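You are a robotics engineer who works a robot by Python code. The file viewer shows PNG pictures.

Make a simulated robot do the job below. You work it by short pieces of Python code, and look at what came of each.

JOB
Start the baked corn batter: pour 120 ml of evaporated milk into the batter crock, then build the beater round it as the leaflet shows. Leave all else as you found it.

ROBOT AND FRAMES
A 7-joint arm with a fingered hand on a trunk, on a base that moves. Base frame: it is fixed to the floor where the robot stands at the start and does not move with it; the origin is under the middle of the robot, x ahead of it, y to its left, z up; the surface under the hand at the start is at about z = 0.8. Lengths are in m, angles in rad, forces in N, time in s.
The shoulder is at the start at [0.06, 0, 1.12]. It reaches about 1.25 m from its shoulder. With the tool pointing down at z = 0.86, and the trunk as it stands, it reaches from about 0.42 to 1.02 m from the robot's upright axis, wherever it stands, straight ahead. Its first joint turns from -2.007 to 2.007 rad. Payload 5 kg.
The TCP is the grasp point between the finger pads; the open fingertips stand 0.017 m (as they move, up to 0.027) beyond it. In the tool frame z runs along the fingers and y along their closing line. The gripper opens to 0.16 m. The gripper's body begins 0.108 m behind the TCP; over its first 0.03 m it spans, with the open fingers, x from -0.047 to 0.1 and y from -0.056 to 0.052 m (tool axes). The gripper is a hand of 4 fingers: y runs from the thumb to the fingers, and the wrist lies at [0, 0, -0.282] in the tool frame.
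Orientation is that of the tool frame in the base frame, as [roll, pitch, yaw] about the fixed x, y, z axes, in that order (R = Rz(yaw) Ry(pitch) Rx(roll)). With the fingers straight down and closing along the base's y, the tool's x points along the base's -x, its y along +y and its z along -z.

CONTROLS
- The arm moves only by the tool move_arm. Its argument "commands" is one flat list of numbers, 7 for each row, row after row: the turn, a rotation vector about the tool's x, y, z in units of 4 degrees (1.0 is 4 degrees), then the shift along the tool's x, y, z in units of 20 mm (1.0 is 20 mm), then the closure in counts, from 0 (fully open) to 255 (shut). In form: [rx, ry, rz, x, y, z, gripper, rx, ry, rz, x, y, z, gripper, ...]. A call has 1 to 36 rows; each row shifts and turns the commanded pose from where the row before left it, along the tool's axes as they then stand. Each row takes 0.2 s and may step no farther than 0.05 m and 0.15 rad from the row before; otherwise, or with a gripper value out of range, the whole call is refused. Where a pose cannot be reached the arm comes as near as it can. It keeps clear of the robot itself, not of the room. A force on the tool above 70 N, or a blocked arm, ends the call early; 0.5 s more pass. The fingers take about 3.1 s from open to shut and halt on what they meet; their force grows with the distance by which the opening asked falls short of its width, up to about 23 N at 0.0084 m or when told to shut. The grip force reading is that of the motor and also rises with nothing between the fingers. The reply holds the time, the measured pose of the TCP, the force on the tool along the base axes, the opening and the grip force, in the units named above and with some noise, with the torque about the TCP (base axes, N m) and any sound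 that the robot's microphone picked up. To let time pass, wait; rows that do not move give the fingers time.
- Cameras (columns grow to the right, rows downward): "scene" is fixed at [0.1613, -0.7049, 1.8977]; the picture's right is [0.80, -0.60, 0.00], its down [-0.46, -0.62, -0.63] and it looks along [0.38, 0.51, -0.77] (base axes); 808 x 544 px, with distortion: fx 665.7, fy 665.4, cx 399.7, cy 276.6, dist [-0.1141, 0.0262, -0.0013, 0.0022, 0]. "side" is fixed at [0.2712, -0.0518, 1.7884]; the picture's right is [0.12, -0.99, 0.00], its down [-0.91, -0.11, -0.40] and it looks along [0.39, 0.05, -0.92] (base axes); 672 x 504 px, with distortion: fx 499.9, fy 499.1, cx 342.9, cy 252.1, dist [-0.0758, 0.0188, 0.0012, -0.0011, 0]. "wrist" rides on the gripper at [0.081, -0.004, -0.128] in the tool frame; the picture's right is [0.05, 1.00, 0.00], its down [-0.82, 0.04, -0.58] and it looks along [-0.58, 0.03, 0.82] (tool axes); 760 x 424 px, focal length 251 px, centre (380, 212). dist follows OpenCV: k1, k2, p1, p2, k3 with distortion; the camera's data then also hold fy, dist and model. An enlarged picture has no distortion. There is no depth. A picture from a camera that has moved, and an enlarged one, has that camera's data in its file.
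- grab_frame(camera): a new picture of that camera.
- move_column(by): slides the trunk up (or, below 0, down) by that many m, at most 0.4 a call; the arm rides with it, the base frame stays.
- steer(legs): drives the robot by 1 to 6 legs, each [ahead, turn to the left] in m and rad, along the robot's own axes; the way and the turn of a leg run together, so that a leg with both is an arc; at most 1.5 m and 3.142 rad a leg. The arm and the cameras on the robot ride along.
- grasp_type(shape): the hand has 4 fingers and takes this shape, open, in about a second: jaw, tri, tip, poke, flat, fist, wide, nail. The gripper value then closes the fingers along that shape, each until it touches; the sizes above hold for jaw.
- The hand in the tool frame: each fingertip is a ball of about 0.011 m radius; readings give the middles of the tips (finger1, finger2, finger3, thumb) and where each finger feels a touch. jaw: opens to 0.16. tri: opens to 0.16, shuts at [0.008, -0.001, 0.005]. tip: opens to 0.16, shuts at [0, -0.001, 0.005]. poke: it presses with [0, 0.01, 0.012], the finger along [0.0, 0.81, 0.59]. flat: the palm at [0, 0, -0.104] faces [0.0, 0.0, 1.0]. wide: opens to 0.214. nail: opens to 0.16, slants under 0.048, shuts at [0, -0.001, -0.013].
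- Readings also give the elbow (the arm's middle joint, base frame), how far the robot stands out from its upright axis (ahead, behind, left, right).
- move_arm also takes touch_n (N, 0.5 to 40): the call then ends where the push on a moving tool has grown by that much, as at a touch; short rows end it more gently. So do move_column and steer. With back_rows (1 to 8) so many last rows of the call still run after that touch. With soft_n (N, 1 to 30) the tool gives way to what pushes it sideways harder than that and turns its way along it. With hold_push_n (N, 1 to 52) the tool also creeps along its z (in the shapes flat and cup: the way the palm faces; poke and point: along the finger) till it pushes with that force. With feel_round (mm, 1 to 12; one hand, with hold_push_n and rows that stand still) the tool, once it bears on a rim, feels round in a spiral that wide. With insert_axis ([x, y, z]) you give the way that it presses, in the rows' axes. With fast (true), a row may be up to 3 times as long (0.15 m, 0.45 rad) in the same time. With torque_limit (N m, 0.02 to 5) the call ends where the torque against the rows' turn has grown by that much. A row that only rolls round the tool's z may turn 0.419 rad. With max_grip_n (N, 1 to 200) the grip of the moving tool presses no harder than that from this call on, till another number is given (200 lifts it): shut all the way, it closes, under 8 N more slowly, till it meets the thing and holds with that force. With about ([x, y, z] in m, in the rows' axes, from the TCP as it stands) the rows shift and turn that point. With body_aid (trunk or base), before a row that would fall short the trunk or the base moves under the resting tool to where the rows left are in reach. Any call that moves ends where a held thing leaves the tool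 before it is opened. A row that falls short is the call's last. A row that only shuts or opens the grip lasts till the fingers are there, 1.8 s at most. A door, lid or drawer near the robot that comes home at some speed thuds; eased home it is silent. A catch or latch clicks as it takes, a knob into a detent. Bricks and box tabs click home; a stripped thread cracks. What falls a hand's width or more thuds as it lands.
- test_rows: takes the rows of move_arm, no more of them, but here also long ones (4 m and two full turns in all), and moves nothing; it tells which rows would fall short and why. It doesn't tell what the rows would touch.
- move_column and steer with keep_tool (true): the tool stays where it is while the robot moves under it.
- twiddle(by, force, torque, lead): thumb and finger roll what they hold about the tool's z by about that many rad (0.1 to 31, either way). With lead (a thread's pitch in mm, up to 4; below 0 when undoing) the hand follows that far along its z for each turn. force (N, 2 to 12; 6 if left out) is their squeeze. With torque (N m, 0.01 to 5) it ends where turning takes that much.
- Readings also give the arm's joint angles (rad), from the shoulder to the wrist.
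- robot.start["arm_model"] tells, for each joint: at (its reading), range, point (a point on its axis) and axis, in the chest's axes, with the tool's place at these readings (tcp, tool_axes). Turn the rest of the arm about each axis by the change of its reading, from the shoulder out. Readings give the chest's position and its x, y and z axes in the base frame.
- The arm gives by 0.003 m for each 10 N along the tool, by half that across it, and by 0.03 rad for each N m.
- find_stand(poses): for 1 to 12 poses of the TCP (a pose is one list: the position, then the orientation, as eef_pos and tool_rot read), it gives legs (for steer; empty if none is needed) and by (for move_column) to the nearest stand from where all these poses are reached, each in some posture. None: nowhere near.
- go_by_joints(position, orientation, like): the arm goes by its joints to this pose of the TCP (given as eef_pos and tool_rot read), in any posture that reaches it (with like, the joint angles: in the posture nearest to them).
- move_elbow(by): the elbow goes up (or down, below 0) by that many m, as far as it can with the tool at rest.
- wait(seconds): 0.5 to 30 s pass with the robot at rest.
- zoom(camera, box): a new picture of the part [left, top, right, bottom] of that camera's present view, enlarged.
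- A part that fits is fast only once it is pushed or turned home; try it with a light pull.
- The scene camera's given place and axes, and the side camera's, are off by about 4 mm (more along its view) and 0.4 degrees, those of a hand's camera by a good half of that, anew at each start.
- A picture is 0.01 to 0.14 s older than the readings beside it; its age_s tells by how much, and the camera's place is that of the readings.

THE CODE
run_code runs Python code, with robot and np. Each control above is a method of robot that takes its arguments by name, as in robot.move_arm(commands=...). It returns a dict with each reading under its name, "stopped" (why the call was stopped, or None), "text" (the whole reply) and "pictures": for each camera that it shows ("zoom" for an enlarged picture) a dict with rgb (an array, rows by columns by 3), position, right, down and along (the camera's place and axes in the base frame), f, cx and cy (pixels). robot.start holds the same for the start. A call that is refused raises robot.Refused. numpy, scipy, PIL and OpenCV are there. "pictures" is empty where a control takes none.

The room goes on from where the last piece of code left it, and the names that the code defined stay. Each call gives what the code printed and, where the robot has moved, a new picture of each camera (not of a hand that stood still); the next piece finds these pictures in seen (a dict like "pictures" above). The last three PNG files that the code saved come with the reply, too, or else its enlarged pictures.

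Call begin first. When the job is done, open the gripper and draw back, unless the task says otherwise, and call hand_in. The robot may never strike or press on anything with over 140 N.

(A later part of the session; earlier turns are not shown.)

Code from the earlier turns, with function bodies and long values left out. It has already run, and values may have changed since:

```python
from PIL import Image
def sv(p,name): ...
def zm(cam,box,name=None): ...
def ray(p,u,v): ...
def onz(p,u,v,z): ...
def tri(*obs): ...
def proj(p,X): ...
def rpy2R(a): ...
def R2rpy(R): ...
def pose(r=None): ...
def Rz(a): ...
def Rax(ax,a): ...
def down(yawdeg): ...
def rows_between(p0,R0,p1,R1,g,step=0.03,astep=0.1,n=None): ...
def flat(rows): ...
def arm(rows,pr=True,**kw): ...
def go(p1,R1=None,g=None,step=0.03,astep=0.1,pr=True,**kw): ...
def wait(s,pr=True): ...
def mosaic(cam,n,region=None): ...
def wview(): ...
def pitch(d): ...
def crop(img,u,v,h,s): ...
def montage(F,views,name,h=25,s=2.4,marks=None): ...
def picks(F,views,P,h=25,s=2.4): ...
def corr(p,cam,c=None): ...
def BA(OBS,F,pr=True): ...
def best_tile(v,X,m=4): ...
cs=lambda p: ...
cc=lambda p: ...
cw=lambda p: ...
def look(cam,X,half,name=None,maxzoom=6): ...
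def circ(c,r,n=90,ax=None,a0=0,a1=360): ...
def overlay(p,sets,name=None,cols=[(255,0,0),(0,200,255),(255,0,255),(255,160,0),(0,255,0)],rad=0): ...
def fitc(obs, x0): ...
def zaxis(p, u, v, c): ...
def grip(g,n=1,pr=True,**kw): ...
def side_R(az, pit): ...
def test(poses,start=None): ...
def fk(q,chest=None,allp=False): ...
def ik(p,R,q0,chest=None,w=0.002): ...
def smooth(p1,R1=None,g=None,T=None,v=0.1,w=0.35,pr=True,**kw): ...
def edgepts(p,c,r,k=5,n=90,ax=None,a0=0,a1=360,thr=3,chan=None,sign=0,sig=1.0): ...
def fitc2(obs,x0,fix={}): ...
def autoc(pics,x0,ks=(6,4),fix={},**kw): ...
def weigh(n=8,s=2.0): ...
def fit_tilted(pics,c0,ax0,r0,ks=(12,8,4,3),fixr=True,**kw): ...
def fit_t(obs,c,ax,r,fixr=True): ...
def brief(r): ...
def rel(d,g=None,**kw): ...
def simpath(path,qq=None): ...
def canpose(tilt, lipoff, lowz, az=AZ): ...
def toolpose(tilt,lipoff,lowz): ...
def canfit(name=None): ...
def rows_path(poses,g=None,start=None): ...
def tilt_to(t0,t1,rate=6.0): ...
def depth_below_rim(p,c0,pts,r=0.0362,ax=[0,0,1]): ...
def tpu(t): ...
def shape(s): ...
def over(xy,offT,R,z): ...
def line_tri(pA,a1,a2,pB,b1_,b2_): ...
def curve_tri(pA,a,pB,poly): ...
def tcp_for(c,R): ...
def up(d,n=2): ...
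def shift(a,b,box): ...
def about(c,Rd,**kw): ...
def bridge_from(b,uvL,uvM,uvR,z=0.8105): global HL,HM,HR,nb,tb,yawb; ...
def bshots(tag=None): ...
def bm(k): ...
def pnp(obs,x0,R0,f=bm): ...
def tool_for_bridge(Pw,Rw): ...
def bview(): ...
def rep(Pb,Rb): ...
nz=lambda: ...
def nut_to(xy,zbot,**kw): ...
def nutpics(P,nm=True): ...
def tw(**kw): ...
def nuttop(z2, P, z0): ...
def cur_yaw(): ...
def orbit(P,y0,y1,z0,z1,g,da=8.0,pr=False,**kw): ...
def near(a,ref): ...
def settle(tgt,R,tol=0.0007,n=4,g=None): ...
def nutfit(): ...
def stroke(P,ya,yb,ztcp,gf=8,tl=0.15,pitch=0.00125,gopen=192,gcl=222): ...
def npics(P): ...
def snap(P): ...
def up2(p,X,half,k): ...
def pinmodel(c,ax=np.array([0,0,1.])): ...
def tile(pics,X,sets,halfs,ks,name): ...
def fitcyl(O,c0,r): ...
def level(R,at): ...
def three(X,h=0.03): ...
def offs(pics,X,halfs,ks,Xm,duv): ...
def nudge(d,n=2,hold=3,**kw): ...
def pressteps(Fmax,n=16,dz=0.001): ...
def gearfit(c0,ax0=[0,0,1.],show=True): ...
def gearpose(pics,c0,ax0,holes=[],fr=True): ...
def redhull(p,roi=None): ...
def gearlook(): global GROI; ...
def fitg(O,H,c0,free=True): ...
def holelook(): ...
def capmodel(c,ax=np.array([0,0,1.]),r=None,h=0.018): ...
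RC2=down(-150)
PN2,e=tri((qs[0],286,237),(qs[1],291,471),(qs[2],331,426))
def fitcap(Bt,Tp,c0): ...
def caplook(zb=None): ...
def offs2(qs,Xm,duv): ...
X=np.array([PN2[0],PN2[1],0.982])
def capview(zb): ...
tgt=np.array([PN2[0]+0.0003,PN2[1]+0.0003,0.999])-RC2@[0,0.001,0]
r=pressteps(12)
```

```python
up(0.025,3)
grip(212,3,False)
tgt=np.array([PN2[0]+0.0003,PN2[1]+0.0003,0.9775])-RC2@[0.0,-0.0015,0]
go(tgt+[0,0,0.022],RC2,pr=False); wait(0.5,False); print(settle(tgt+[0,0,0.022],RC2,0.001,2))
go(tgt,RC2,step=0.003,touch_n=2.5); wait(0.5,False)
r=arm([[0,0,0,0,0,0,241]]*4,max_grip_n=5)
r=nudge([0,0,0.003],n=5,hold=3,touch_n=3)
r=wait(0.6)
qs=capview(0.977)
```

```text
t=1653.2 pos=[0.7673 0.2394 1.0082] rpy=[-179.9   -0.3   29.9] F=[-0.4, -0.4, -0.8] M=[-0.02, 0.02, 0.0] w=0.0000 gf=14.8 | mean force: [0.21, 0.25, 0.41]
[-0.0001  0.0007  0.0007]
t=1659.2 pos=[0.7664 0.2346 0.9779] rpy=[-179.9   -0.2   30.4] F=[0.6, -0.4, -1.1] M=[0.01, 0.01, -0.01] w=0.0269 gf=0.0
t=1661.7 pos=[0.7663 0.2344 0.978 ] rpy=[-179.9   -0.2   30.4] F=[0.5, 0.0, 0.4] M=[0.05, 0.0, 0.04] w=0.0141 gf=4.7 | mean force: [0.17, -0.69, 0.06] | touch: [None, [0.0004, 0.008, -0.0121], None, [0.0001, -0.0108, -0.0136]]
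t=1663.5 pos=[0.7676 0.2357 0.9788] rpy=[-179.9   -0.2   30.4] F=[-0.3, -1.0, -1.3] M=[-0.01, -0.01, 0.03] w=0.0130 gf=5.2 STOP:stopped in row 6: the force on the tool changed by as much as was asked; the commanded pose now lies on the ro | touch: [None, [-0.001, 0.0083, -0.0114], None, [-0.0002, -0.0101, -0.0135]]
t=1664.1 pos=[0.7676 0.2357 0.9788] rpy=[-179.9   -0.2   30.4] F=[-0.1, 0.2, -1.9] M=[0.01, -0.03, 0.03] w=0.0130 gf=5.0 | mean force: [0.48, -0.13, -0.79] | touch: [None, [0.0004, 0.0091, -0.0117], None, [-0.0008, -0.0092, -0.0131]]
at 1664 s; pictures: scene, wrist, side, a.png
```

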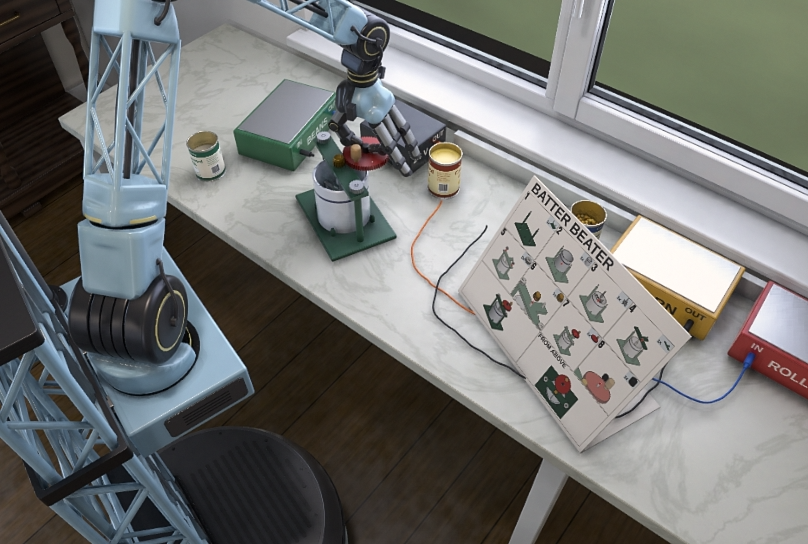

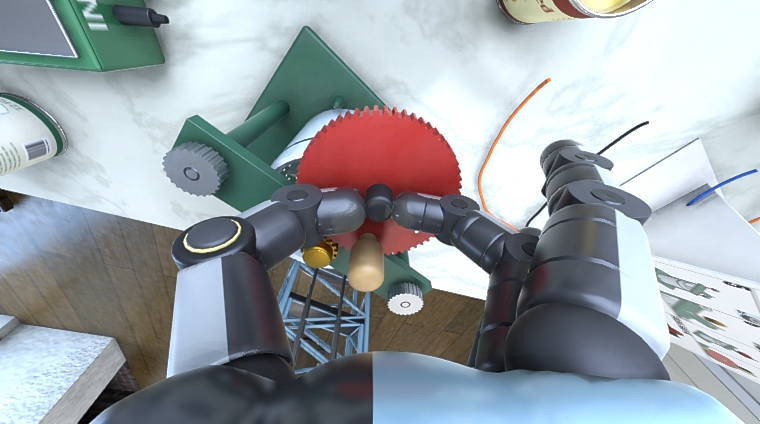

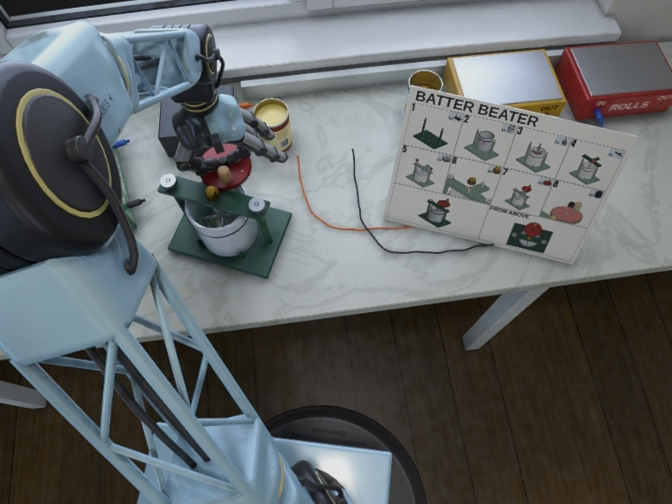

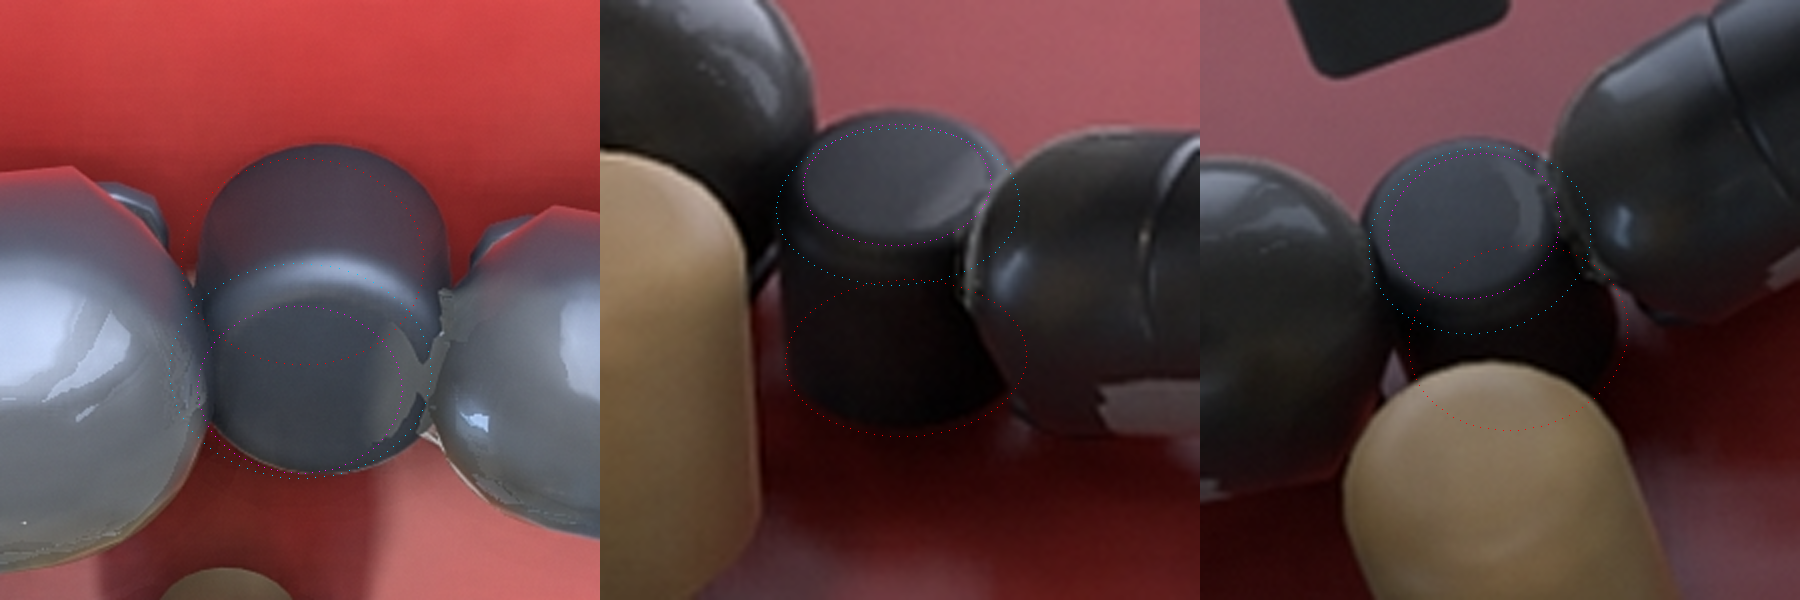

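```python
grip(215,3,True)
up(0.03,4); wait(0.5,False)
qs1=capview(0.977); Image.open('a.png').save('b.png')
go(np.array([PN2[0],PN2[1],1.012])-RC2@[0,0.001,0],RC2,astep=0.04,pr=False)
r=grip(252,4,False,max_grip_n=15)
tgt=np.array([PN2[0]+0.0003,PN2[1]+0.0003,0.999])-RC2@[0,0.001,0]
go(tgt,RC2,step=0.004,touch_n=3,pr=False); wait(0.5,False); print(settle(tgt,RC2,0.001,2))
r=nudge([0,0,-0.012],n=10,hold=1,touch_n=2.5)
r=pressteps(14)
up(0.03,4); grip(212,3,False)
qs=capview(0.977)
```

```text
t=1666.3 pos=[0.7675 0.2357 0.9792] rpy=[-179.9   -0.2   30.4] F=[0.5, 0.5, -0.5] M=[0.0, 0.01, -0.01] w=0.0254 gf=0.1 | mean force: [0.09, 0.04, -0.11]
t=1667.8 pos=[0.7679 0.2349 1.0103] rpy=[-179.9   -0.2   30.4] F=[-0.7, 0.1, -0.1] M=[-0.02, -0.01, 0.01] w=0.0254 gf=0.0 | mean force: [-0.46, 0.16, 0.33]
[-0.0006  0.0015  0.0006]
t=1678.4 pos=[0.7665 0.2393 0.9911] rpy=[-180.    -0.2   29.9] F=[0.3, -0.4, 1.1] M=[0.03, 0.0, -0.05] w=0.0002 gf=15.3 STOP:stopped in row 10: the force on the tool changed by as much as was asked; the commanded pose now lies on the r
[0.7662, 0.239, 0.9909] [0.87, 0.12, 2.82] -0.013 -0.015 None []
[0.7663, 0.2389, 0.9906] [-0.17, -0.5, 4.76] -0.013 -0.015 None []
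[0.7669, 0.2368, 0.9914] [0.01, -0.42, 7.46] -0.013 -0.015 None []
[0.767, 0.2367, 0.9912] [-0.5, -0.55, 9.51] -0.013 -0.015 None []
[0.767, 0.2367, 0.9912] [-0.13, -1.06, 9.54] -0.013 -0.015 None []
[0.7671, 0.2366, 0.9909] [-0.55, -0.76, 11.88] -0.0132 -0.015 None []
[0.7669, 0.2386, 0.9901] [-0.74, -0.2, 13.84] -0.0144 -0.015 None []
[0.7668, 0.2387, 0.9898] [0.78, -1.4, 16.19] -0.0135 -0.0159 None []
t=1687.9 pos=[0.7663 0.2391 1.0126] rpy=[179.7   0.1  29.9] F=[0.7, -0.1, 0.3] M=[0.02, 0.0, -0.01] w=0.0002 gf=14.7 | mean force: [0.0, -0.24, 0.21]
at 1690 s; pictures: scene, wrist, side, b.png, a.png
```

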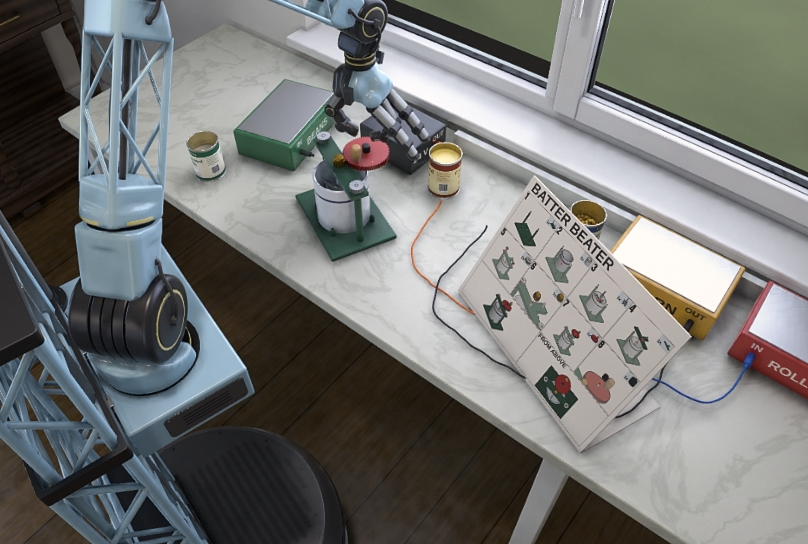

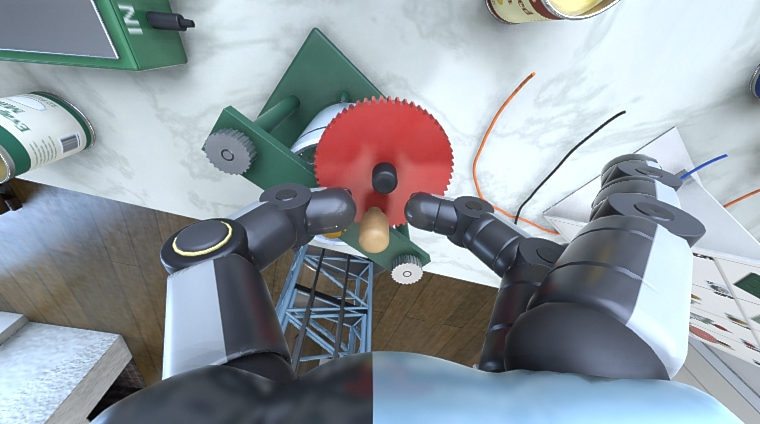

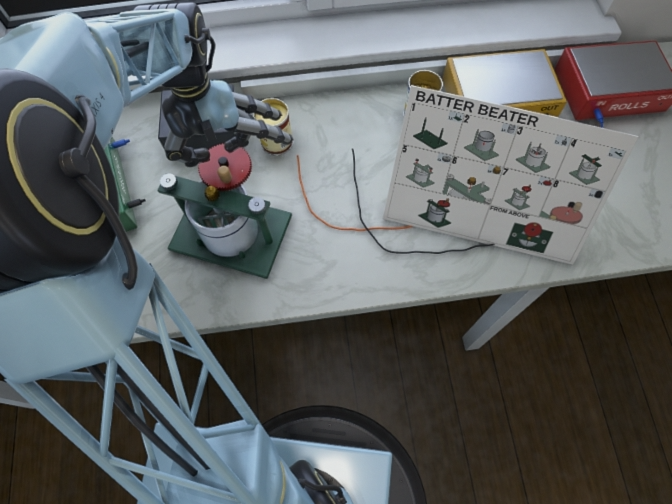

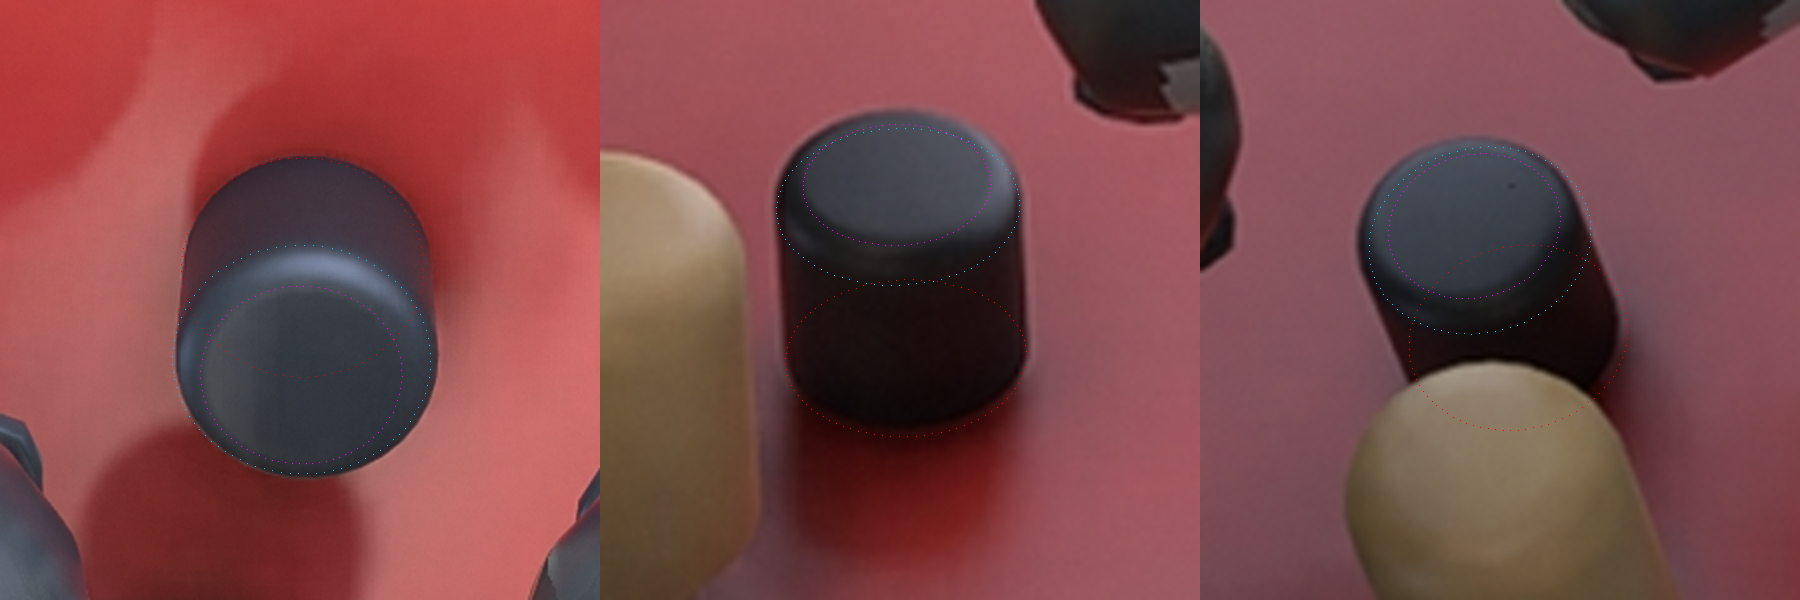

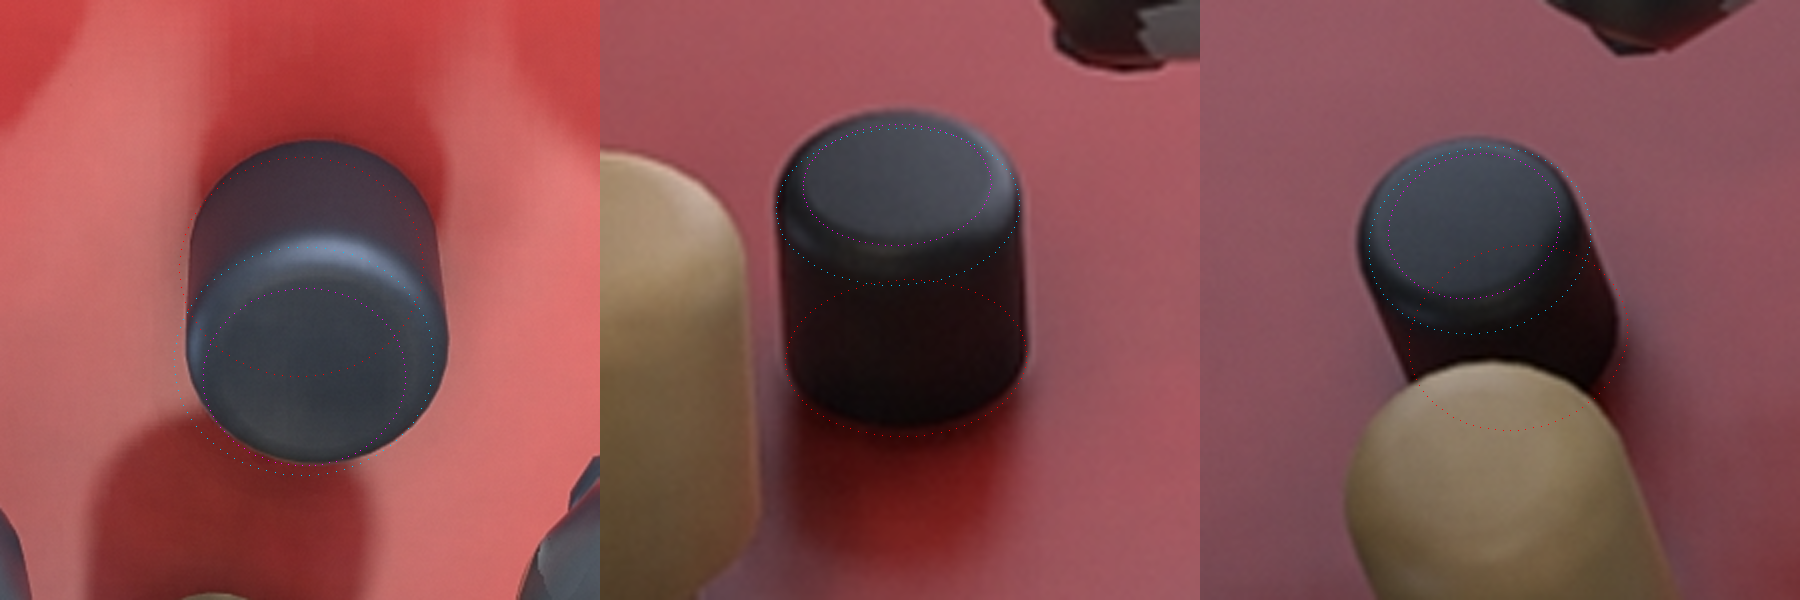

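```python
p,R=pose()
smooth([0.745,0.225,1.04],RC2,g=200); wait(0.6,False)
X=np.array([0.734,0.222,1.008])
wp,zp,dp=three(X,0.025)
qs=[up2(q,X,h,k) for q,h,k in zip([wp,zp,dp],[150,60,75],[2,5,4])]
Kc=np.array([0.7338,0.2225,0])
S=[circ(Kc+[0,0,z],0.0105,90) for z in (0.9895,1.0075)]
Image.fromarray(np.hstack([overlay(q,S,rad=0)[:600] for q in qs])).save('a.png')
```

```text
t=1690.8 pos=[0.7452 0.2257 1.0407] rpy=[-180.    -0.4   29.9] F=[-0.7, 0.1, -0.3] M=[0.01, 0.0, 0.04] w=0.0319 gf=0.1
at 1691 s; pictures: scene, wrist, side, a.png
```

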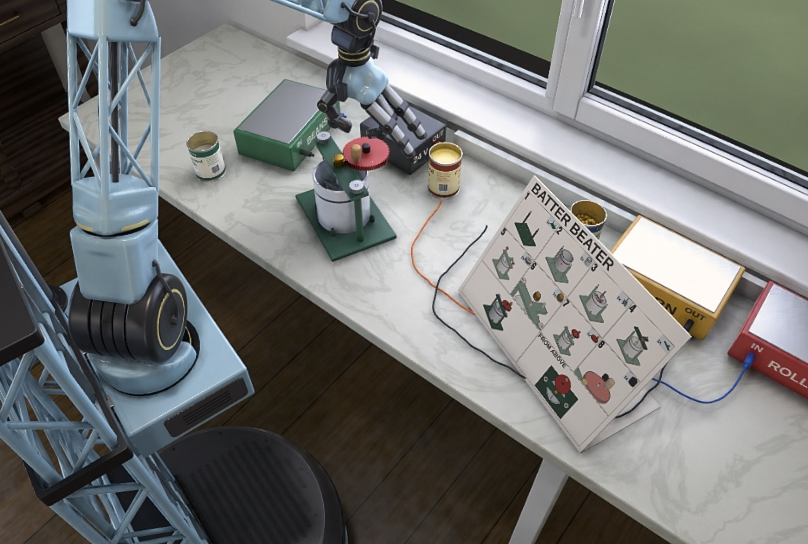

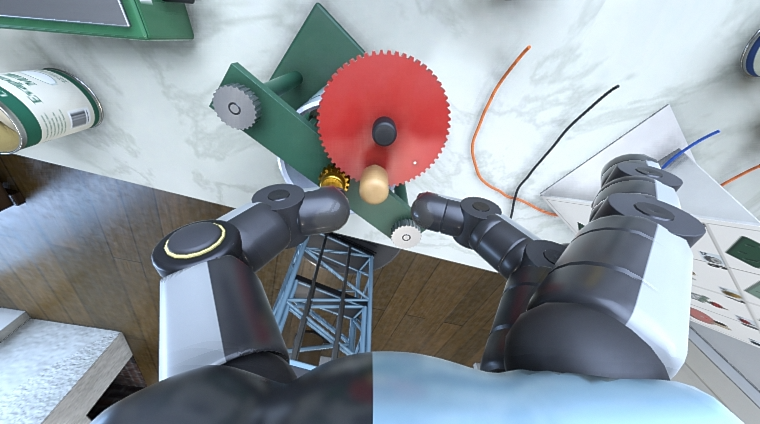

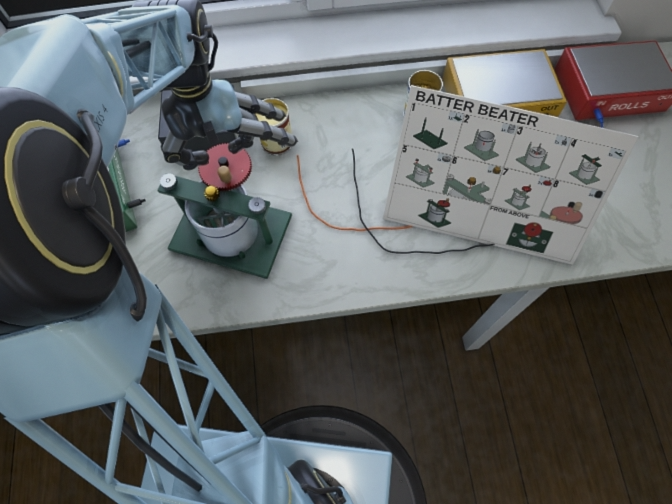

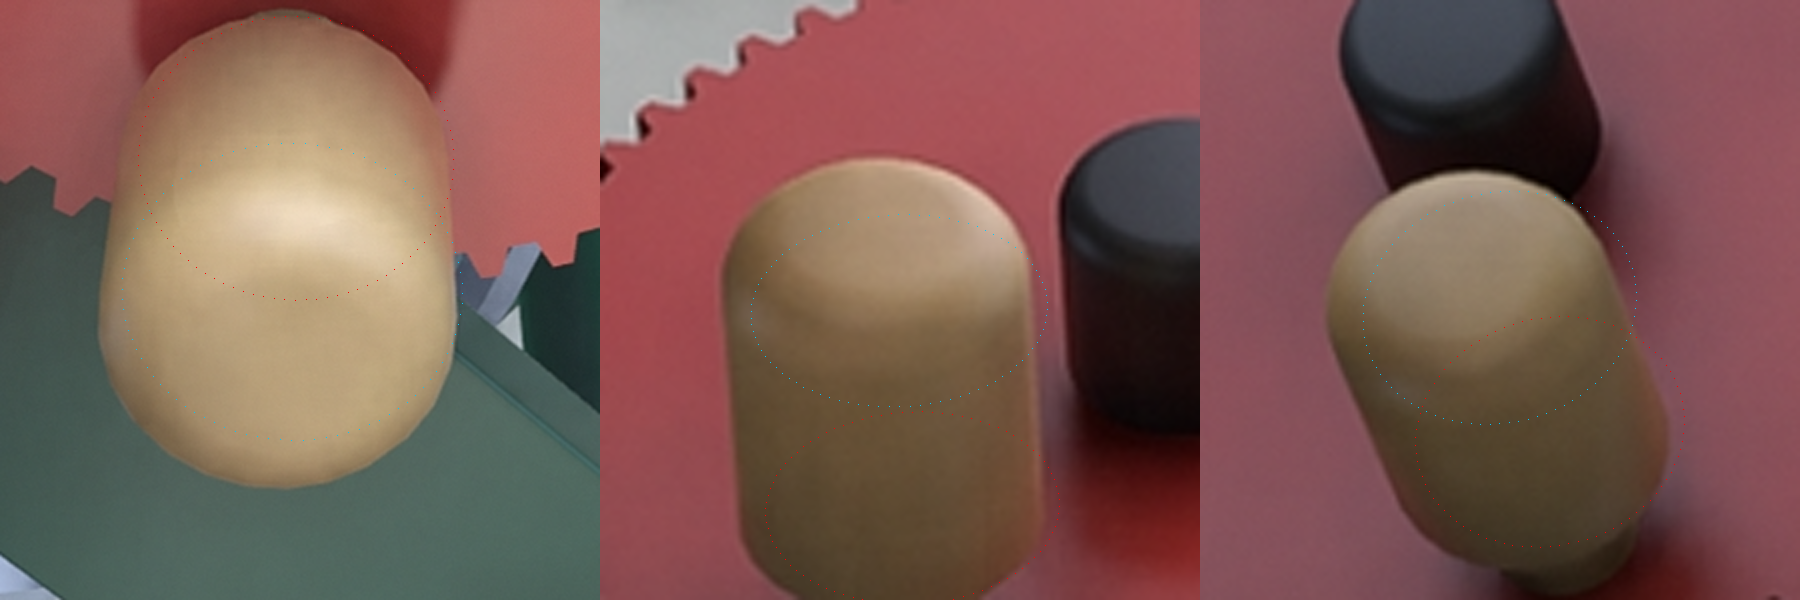

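```python
PINC=np.array([0.7671,0.2366,0.993]); KC=np.array([0.7330,0.2235,0.993])
RK=down(-159)
tgt=KC-RK@[0.0,-0.0015,0]
go(tgt+[0,0,0.035],RK,g=198,pr=False); wait(0.5,False); print(settle(tgt+[0,0,0.035],RK,0.001,2))
go(tgt,RK,step=0.004,touch_n=2.5); wait(0.5,False)
r=arm([[0,0,0,0,0,0,236]]*4,max_grip_n=6)
d0=look('side',[0.725,0.24,0.95],0.08)
p,R=pose(); ab=R.T@(PINC-p); ab[2]=0; print(ab)
r=arm([[0,0,-0.5,0,0,0,236]]*6+[[0,0,0,0,0,0,236]]*3,about=list(ab),touch_n=4)
d1=look('side',[0.725,0.24,0.95],0.08)
Image.fromarray(np.hstack([d0['rgb'],d1['rgb']])).save('a.png')
```

```text
[ 0.0002 -0.0001 -0.0001]
t=1695.1 pos=[0.734  0.2219 0.9926] rpy=[-180.     0.1   21.1] F=[-0.7, -0.4, 0.0] M=[0.0, 0.04, -0.02] w=0.0319 gf=0.1
t=1697.7 pos=[0.7341 0.2219 0.9928] rpy=[-180.     0.1   21.1] F=[-0.2, 0.0, 0.1] M=[-0.02, -0.02, 0.01] w=0.0168 gf=6.3 | mean force: [0.01, 0.12, 0.31] | touch: [None, [0.0001, 0.0089, -0.0122], None, [-0.0002, -0.0126, -0.0142]]
[ 0.0361 -0.0018  0.    ]
t=1699.7 pos=[0.7382 0.2146 0.9927] rpy=[179.9   0.1  32.7] F=[0.2, 0.2, 0.2] M=[0.01, -0.01, 0.03] w=0.0163 gf=6.3 | mean force: [0.42, 0.48, 0.22] | touch: [None, [0.0, 0.0092, -0.0116], None, [0.0014, -0.0127, -0.014]]
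at 1700 s; pictures: scene, wrist, side, a.png
```

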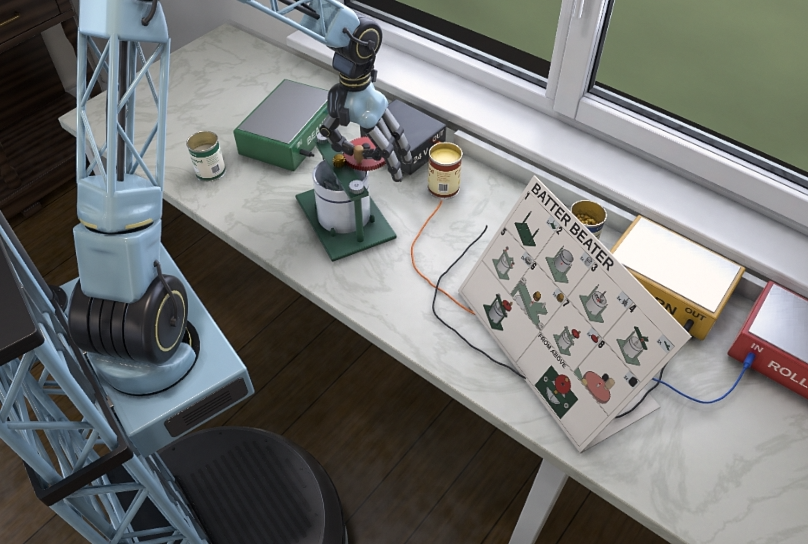

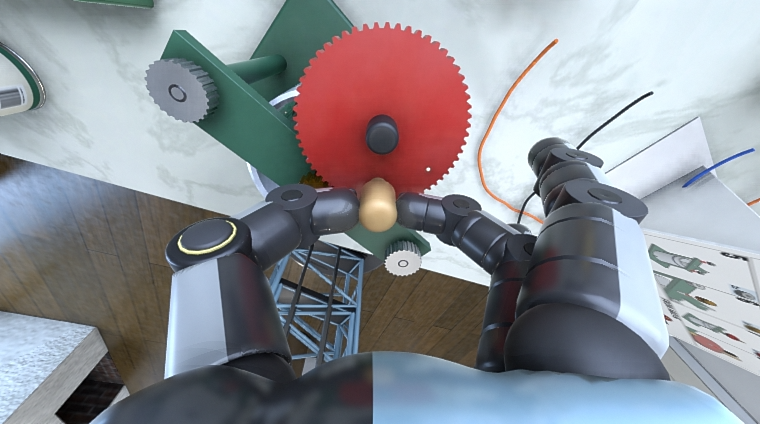

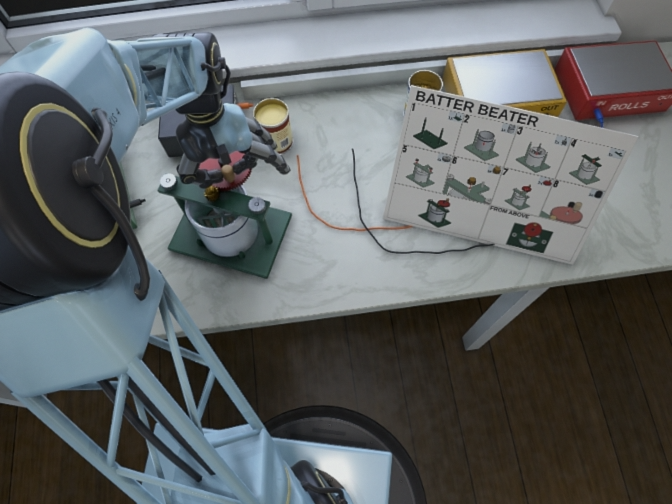

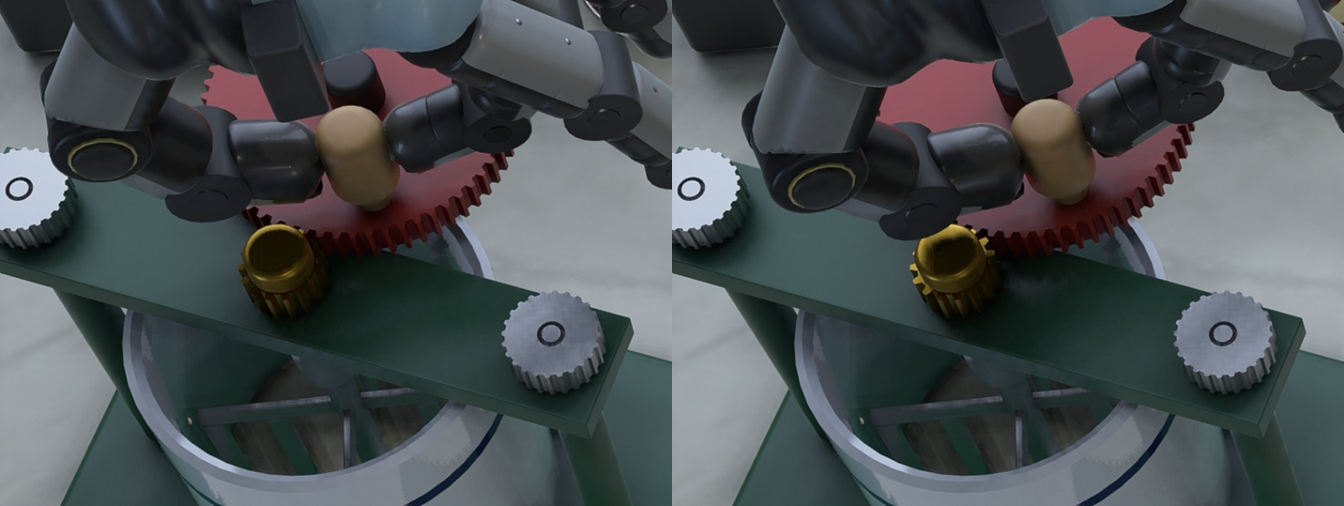

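```python
ims=[]
for k in range(2):
    p,R=pose()
    r=arm([[0,0,-1.0,0,0,0,236]]*9+[[0,0,0,0,0,0,236]]*2,about=list(ab),touch_n=6)
    ims.append(look('side',[0.725,0.24,0.95],0.08)['rgb'])
    if r['stopped']: break
Image.fromarray(np.hstack(ims)).save('a.png')
```

```text
t=1702.1 pos=[0.7548 0.2018 0.9921] rpy=[-180.     0.1   69.2] F=[-1.0, 1.7, 1.3] M=[0.01, -0.04, 0.0] w=0.0162 gf=6.2 | mean force: [-0.92, 0.67, 0.53] | touch: [None, [0.0005, 0.009, -0.0122], None, [0.0014, -0.0125, -0.0133]]
t=1704.5 pos=[0.7778 0.201  0.993 ] rpy=[-179.9    0.2  104.7] F=[-0.7, 0.4, 0.1] M=[0.03, -0.01, 0.02] w=0.0163 gf=6.4 | mean force: [-0.18, 0.33, -0.13] | touch: [None, [-0.0008, 0.0095, -0.0125], None, [0.0004, -0.0134, -0.0143]]
at 1705 s; pictures: scene, wrist, side, a.png
```

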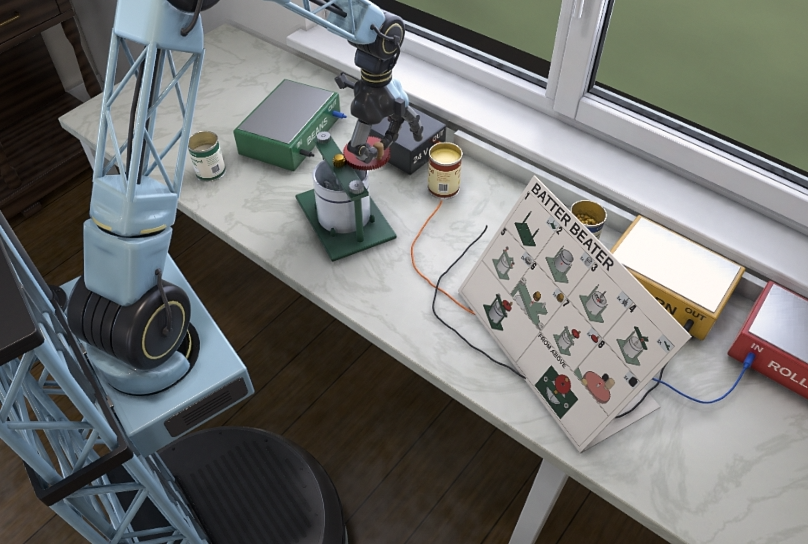

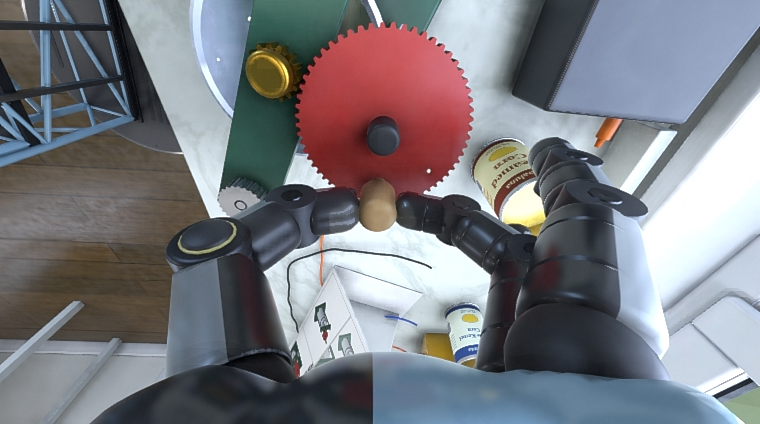

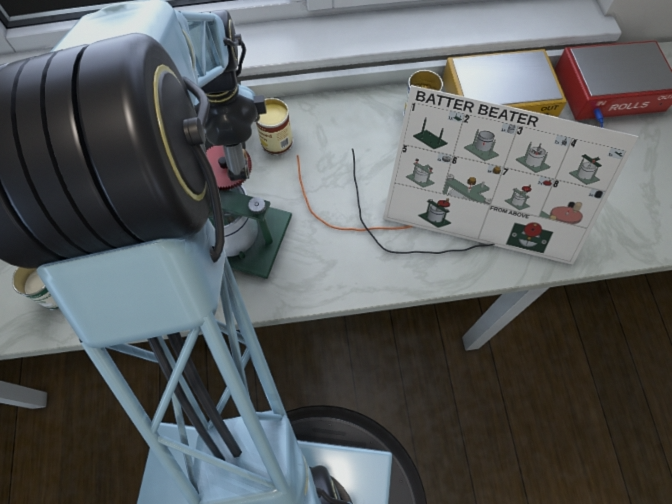

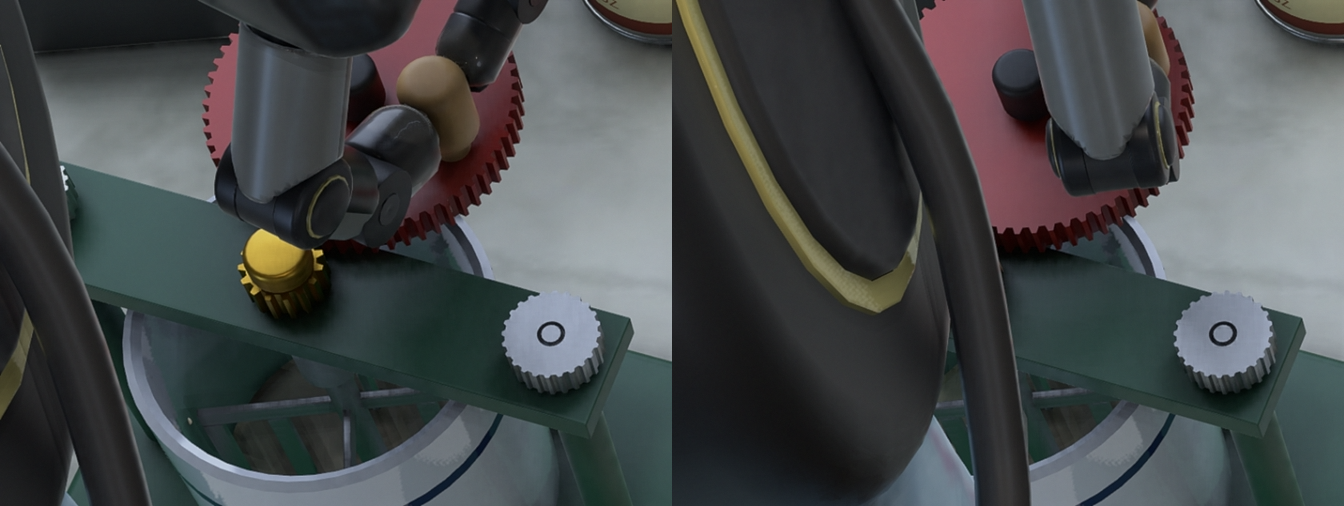

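```python
for k in range(2):
    r=arm([[0,0,-1.0,0,0,0,236]]*8+[[0,0,0,0,0,0,236]]*2,about=list(ab),touch_n=6)
    if r['stopped']: break
grip(198,3,True)
up(0.06,5); wait(0.5,False)
```

```text
t=1706.7 pos=[0.794  0.2127 0.9931] rpy=[-179.9    0.2  136.6] F=[0.0, -1.5, 1.2] M=[0.03, -0.01, 0.03] w=0.0163 gf=6.1 | mean force: [-0.16, -2.02, 0.25] | touch: [None, [0.0005, 0.0089, -0.0125], None, [0.0004, -0.013, -0.0138]]
t=1708.9 pos=[0.8028 0.231  0.9921] rpy=[180.   -0.2 168.9] F=[0.5, -1.8, 0.3] M=[0.01, -0.01, 0.01] w=0.0163 gf=5.5 | mean force: [0.09, -1.47, 0.69] | touch: [None, [0.0001, 0.0089, -0.0122], None, [0.0006, -0.0126, -0.0145]]
t=1710.9 pos=[0.8028 0.2312 0.992 ] rpy=[180.   -0.1 168.7] F=[0.1, 0.2, 0.0] M=[-0.02, 0.02, 0.0] w=0.0354 gf=0.0 | mean force: [0.13, -0.34, 0.38]
t=1712.6 pos=[0.8023 0.2324 1.0531] rpy=[180.   -0.1 168.7] F=[0.0, 1.0, 0.0] M=[-0.03, -0.01, 0.01] w=0.0354 gf=0.0 | mean force: [-0.19, 0.0, 0.56]
at 1713 s; pictures: scene, wrist, side
```

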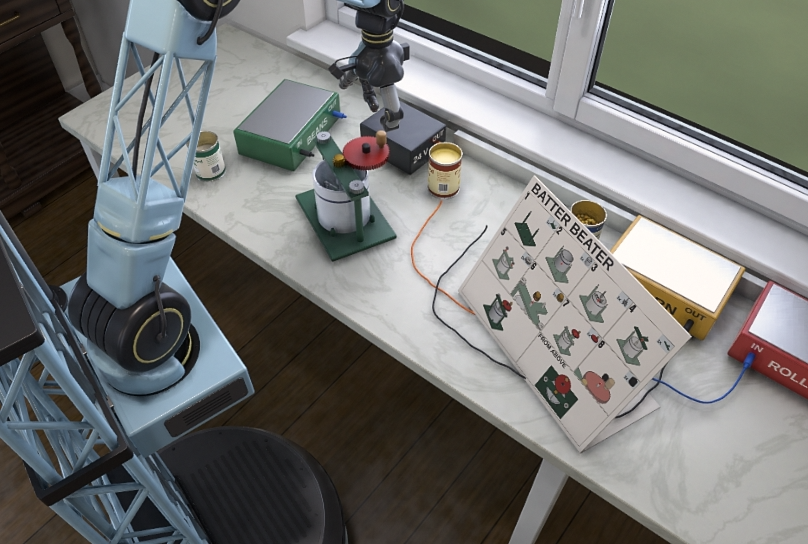

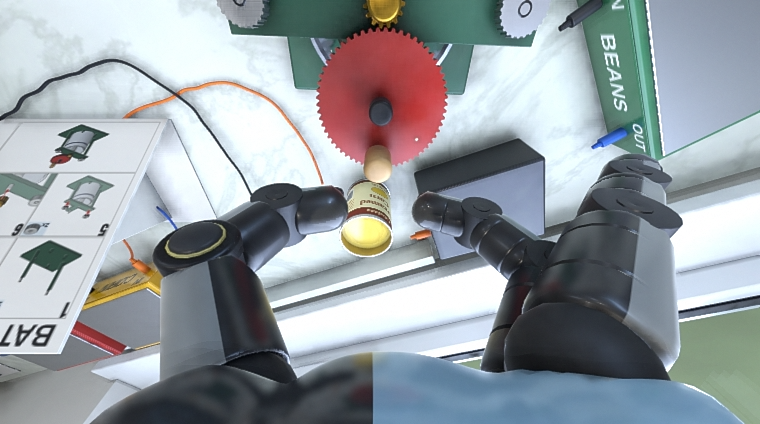

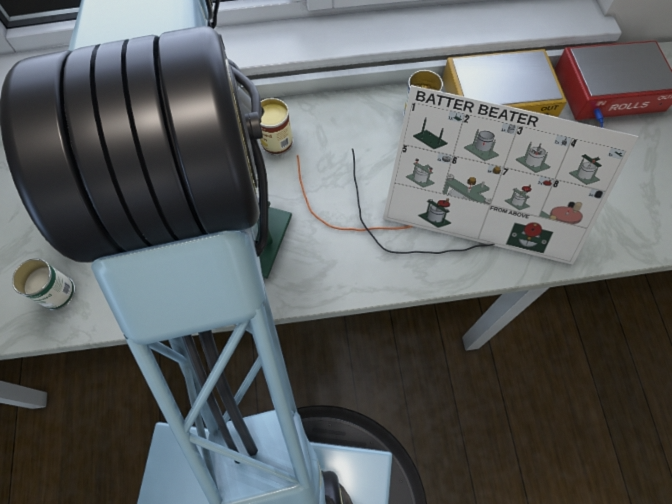

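```python
up(0.05,3)
smooth([0.66,0.25,1.10],down(-10),g=60,v=0.1); wait(0.6,False)
w1=look('wrist',[0.735,0.243,0.94],0.11,'a.png')
smooth([0.50,0.42,1.15],down(0),g=0,v=0.12); wait(1.0,False)
s1=look('scene',[0.725,0.245,0.91],0.13); d1=look('side',[0.725,0.245,0.91],0.12)
Image.fromarray(np.hstack([s1['rgb'][:504],d1['rgb'][:504]])).save('b.png')
a0=robot.start['pictures']['scene']['rgb']; a1=robot.grab_frame(camera='scene')['pictures']['scene']['rgb']
Image.fromarray(np.vstack([a0,a1])).save('c.png')
```

```text
t=1714.4 pos=[0.8018 0.2318 1.1032] rpy=[180.   -0.1 168.7] F=[-0.6, -0.2, 1.0] M=[-0.01, 0.0, 0.02] w=0.0354 gf=0.1 | mean force: [-0.5, 0.24, 0.16]
t=1717.2 pos=[0.6609 0.2491 1.1001] rpy=[180.    0.3 169.8] F=[-0.9, 0.3, -0.1] M=[-0.01, -0.02, 0.0] w=0.1206 gf=0.0
t=1721.4 pos=[0.5018 0.4201 1.149 ] rpy=[179.8  -0.3 179.6] F=[-0.4, 0.4, 0.4] M=[0.0, 0.0, 0.02] w=0.1595 gf=0.0
at 1722 s; pictures: scene, wrist, side, a.png, b.png, c.png
```

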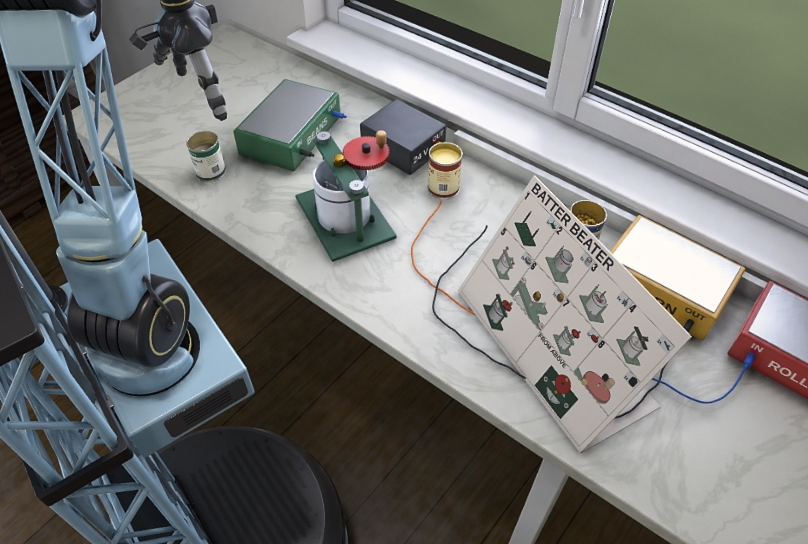

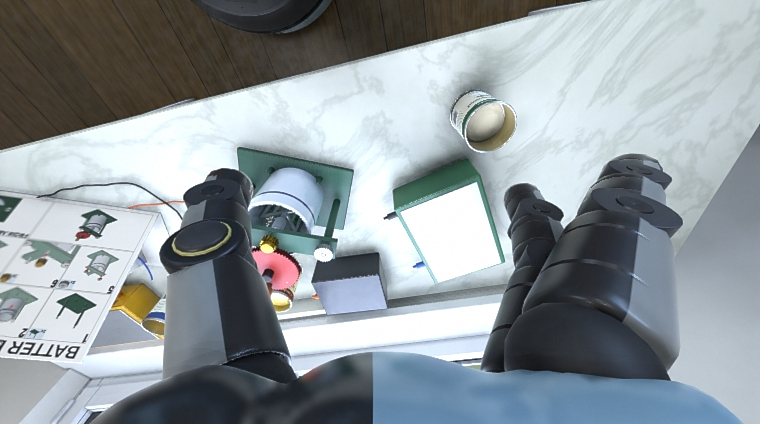

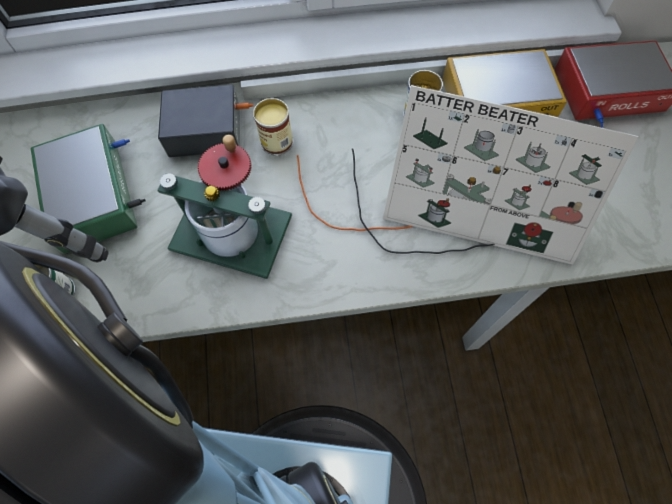

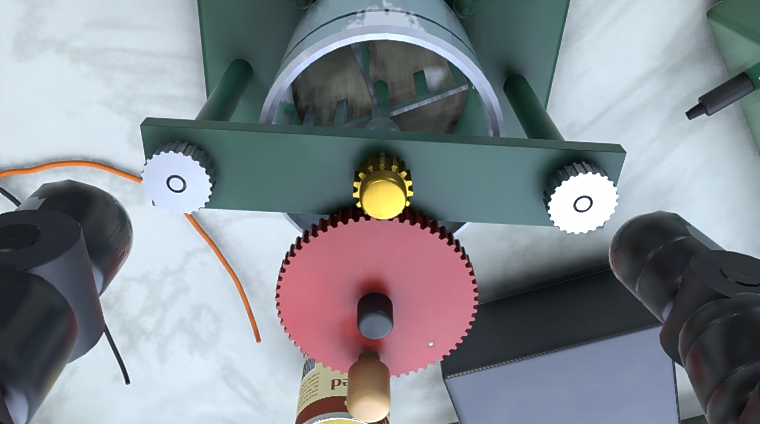

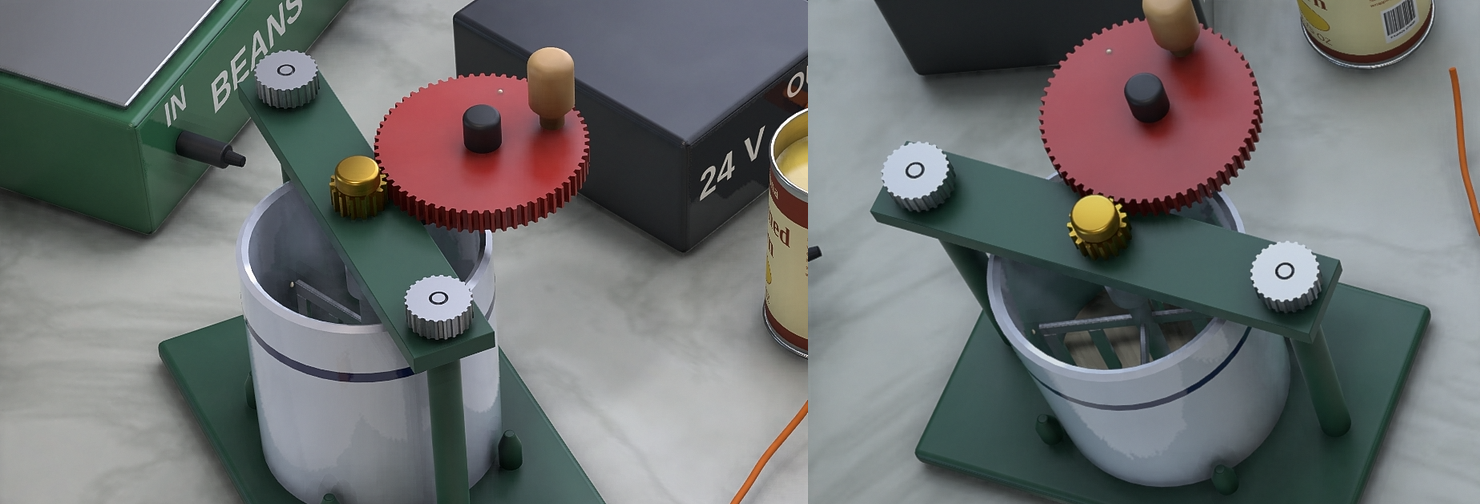

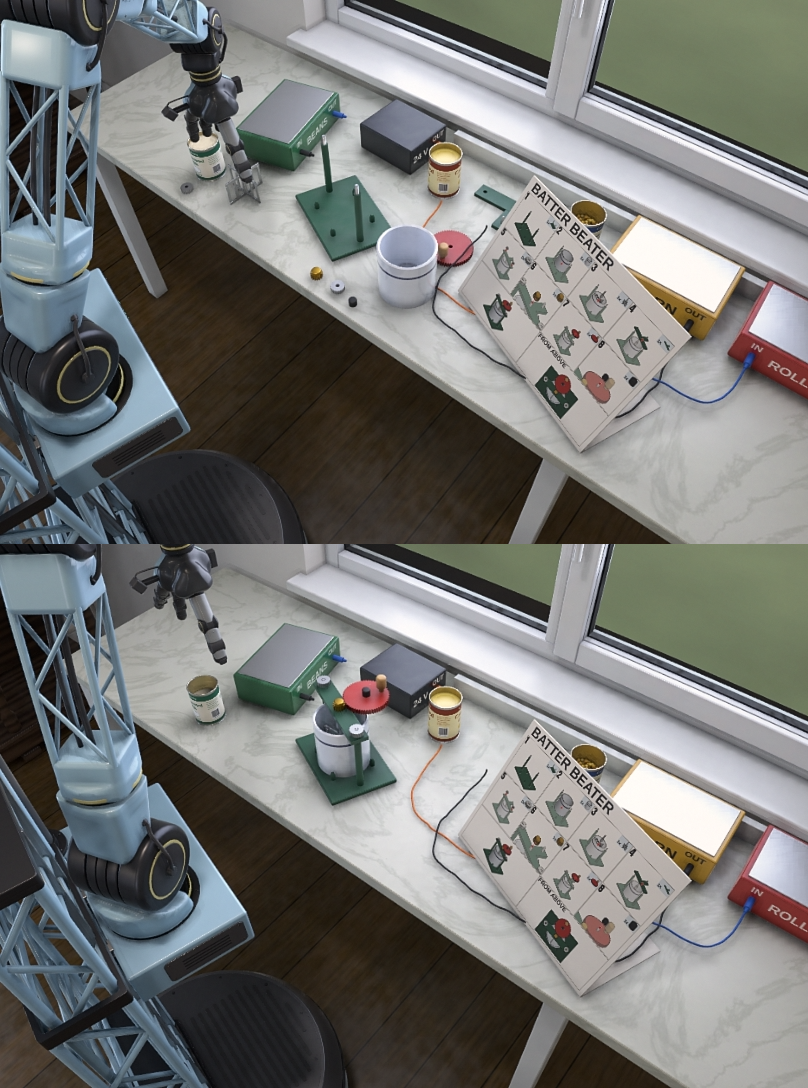

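Request:
hand_in()

```text
Handed in.
```

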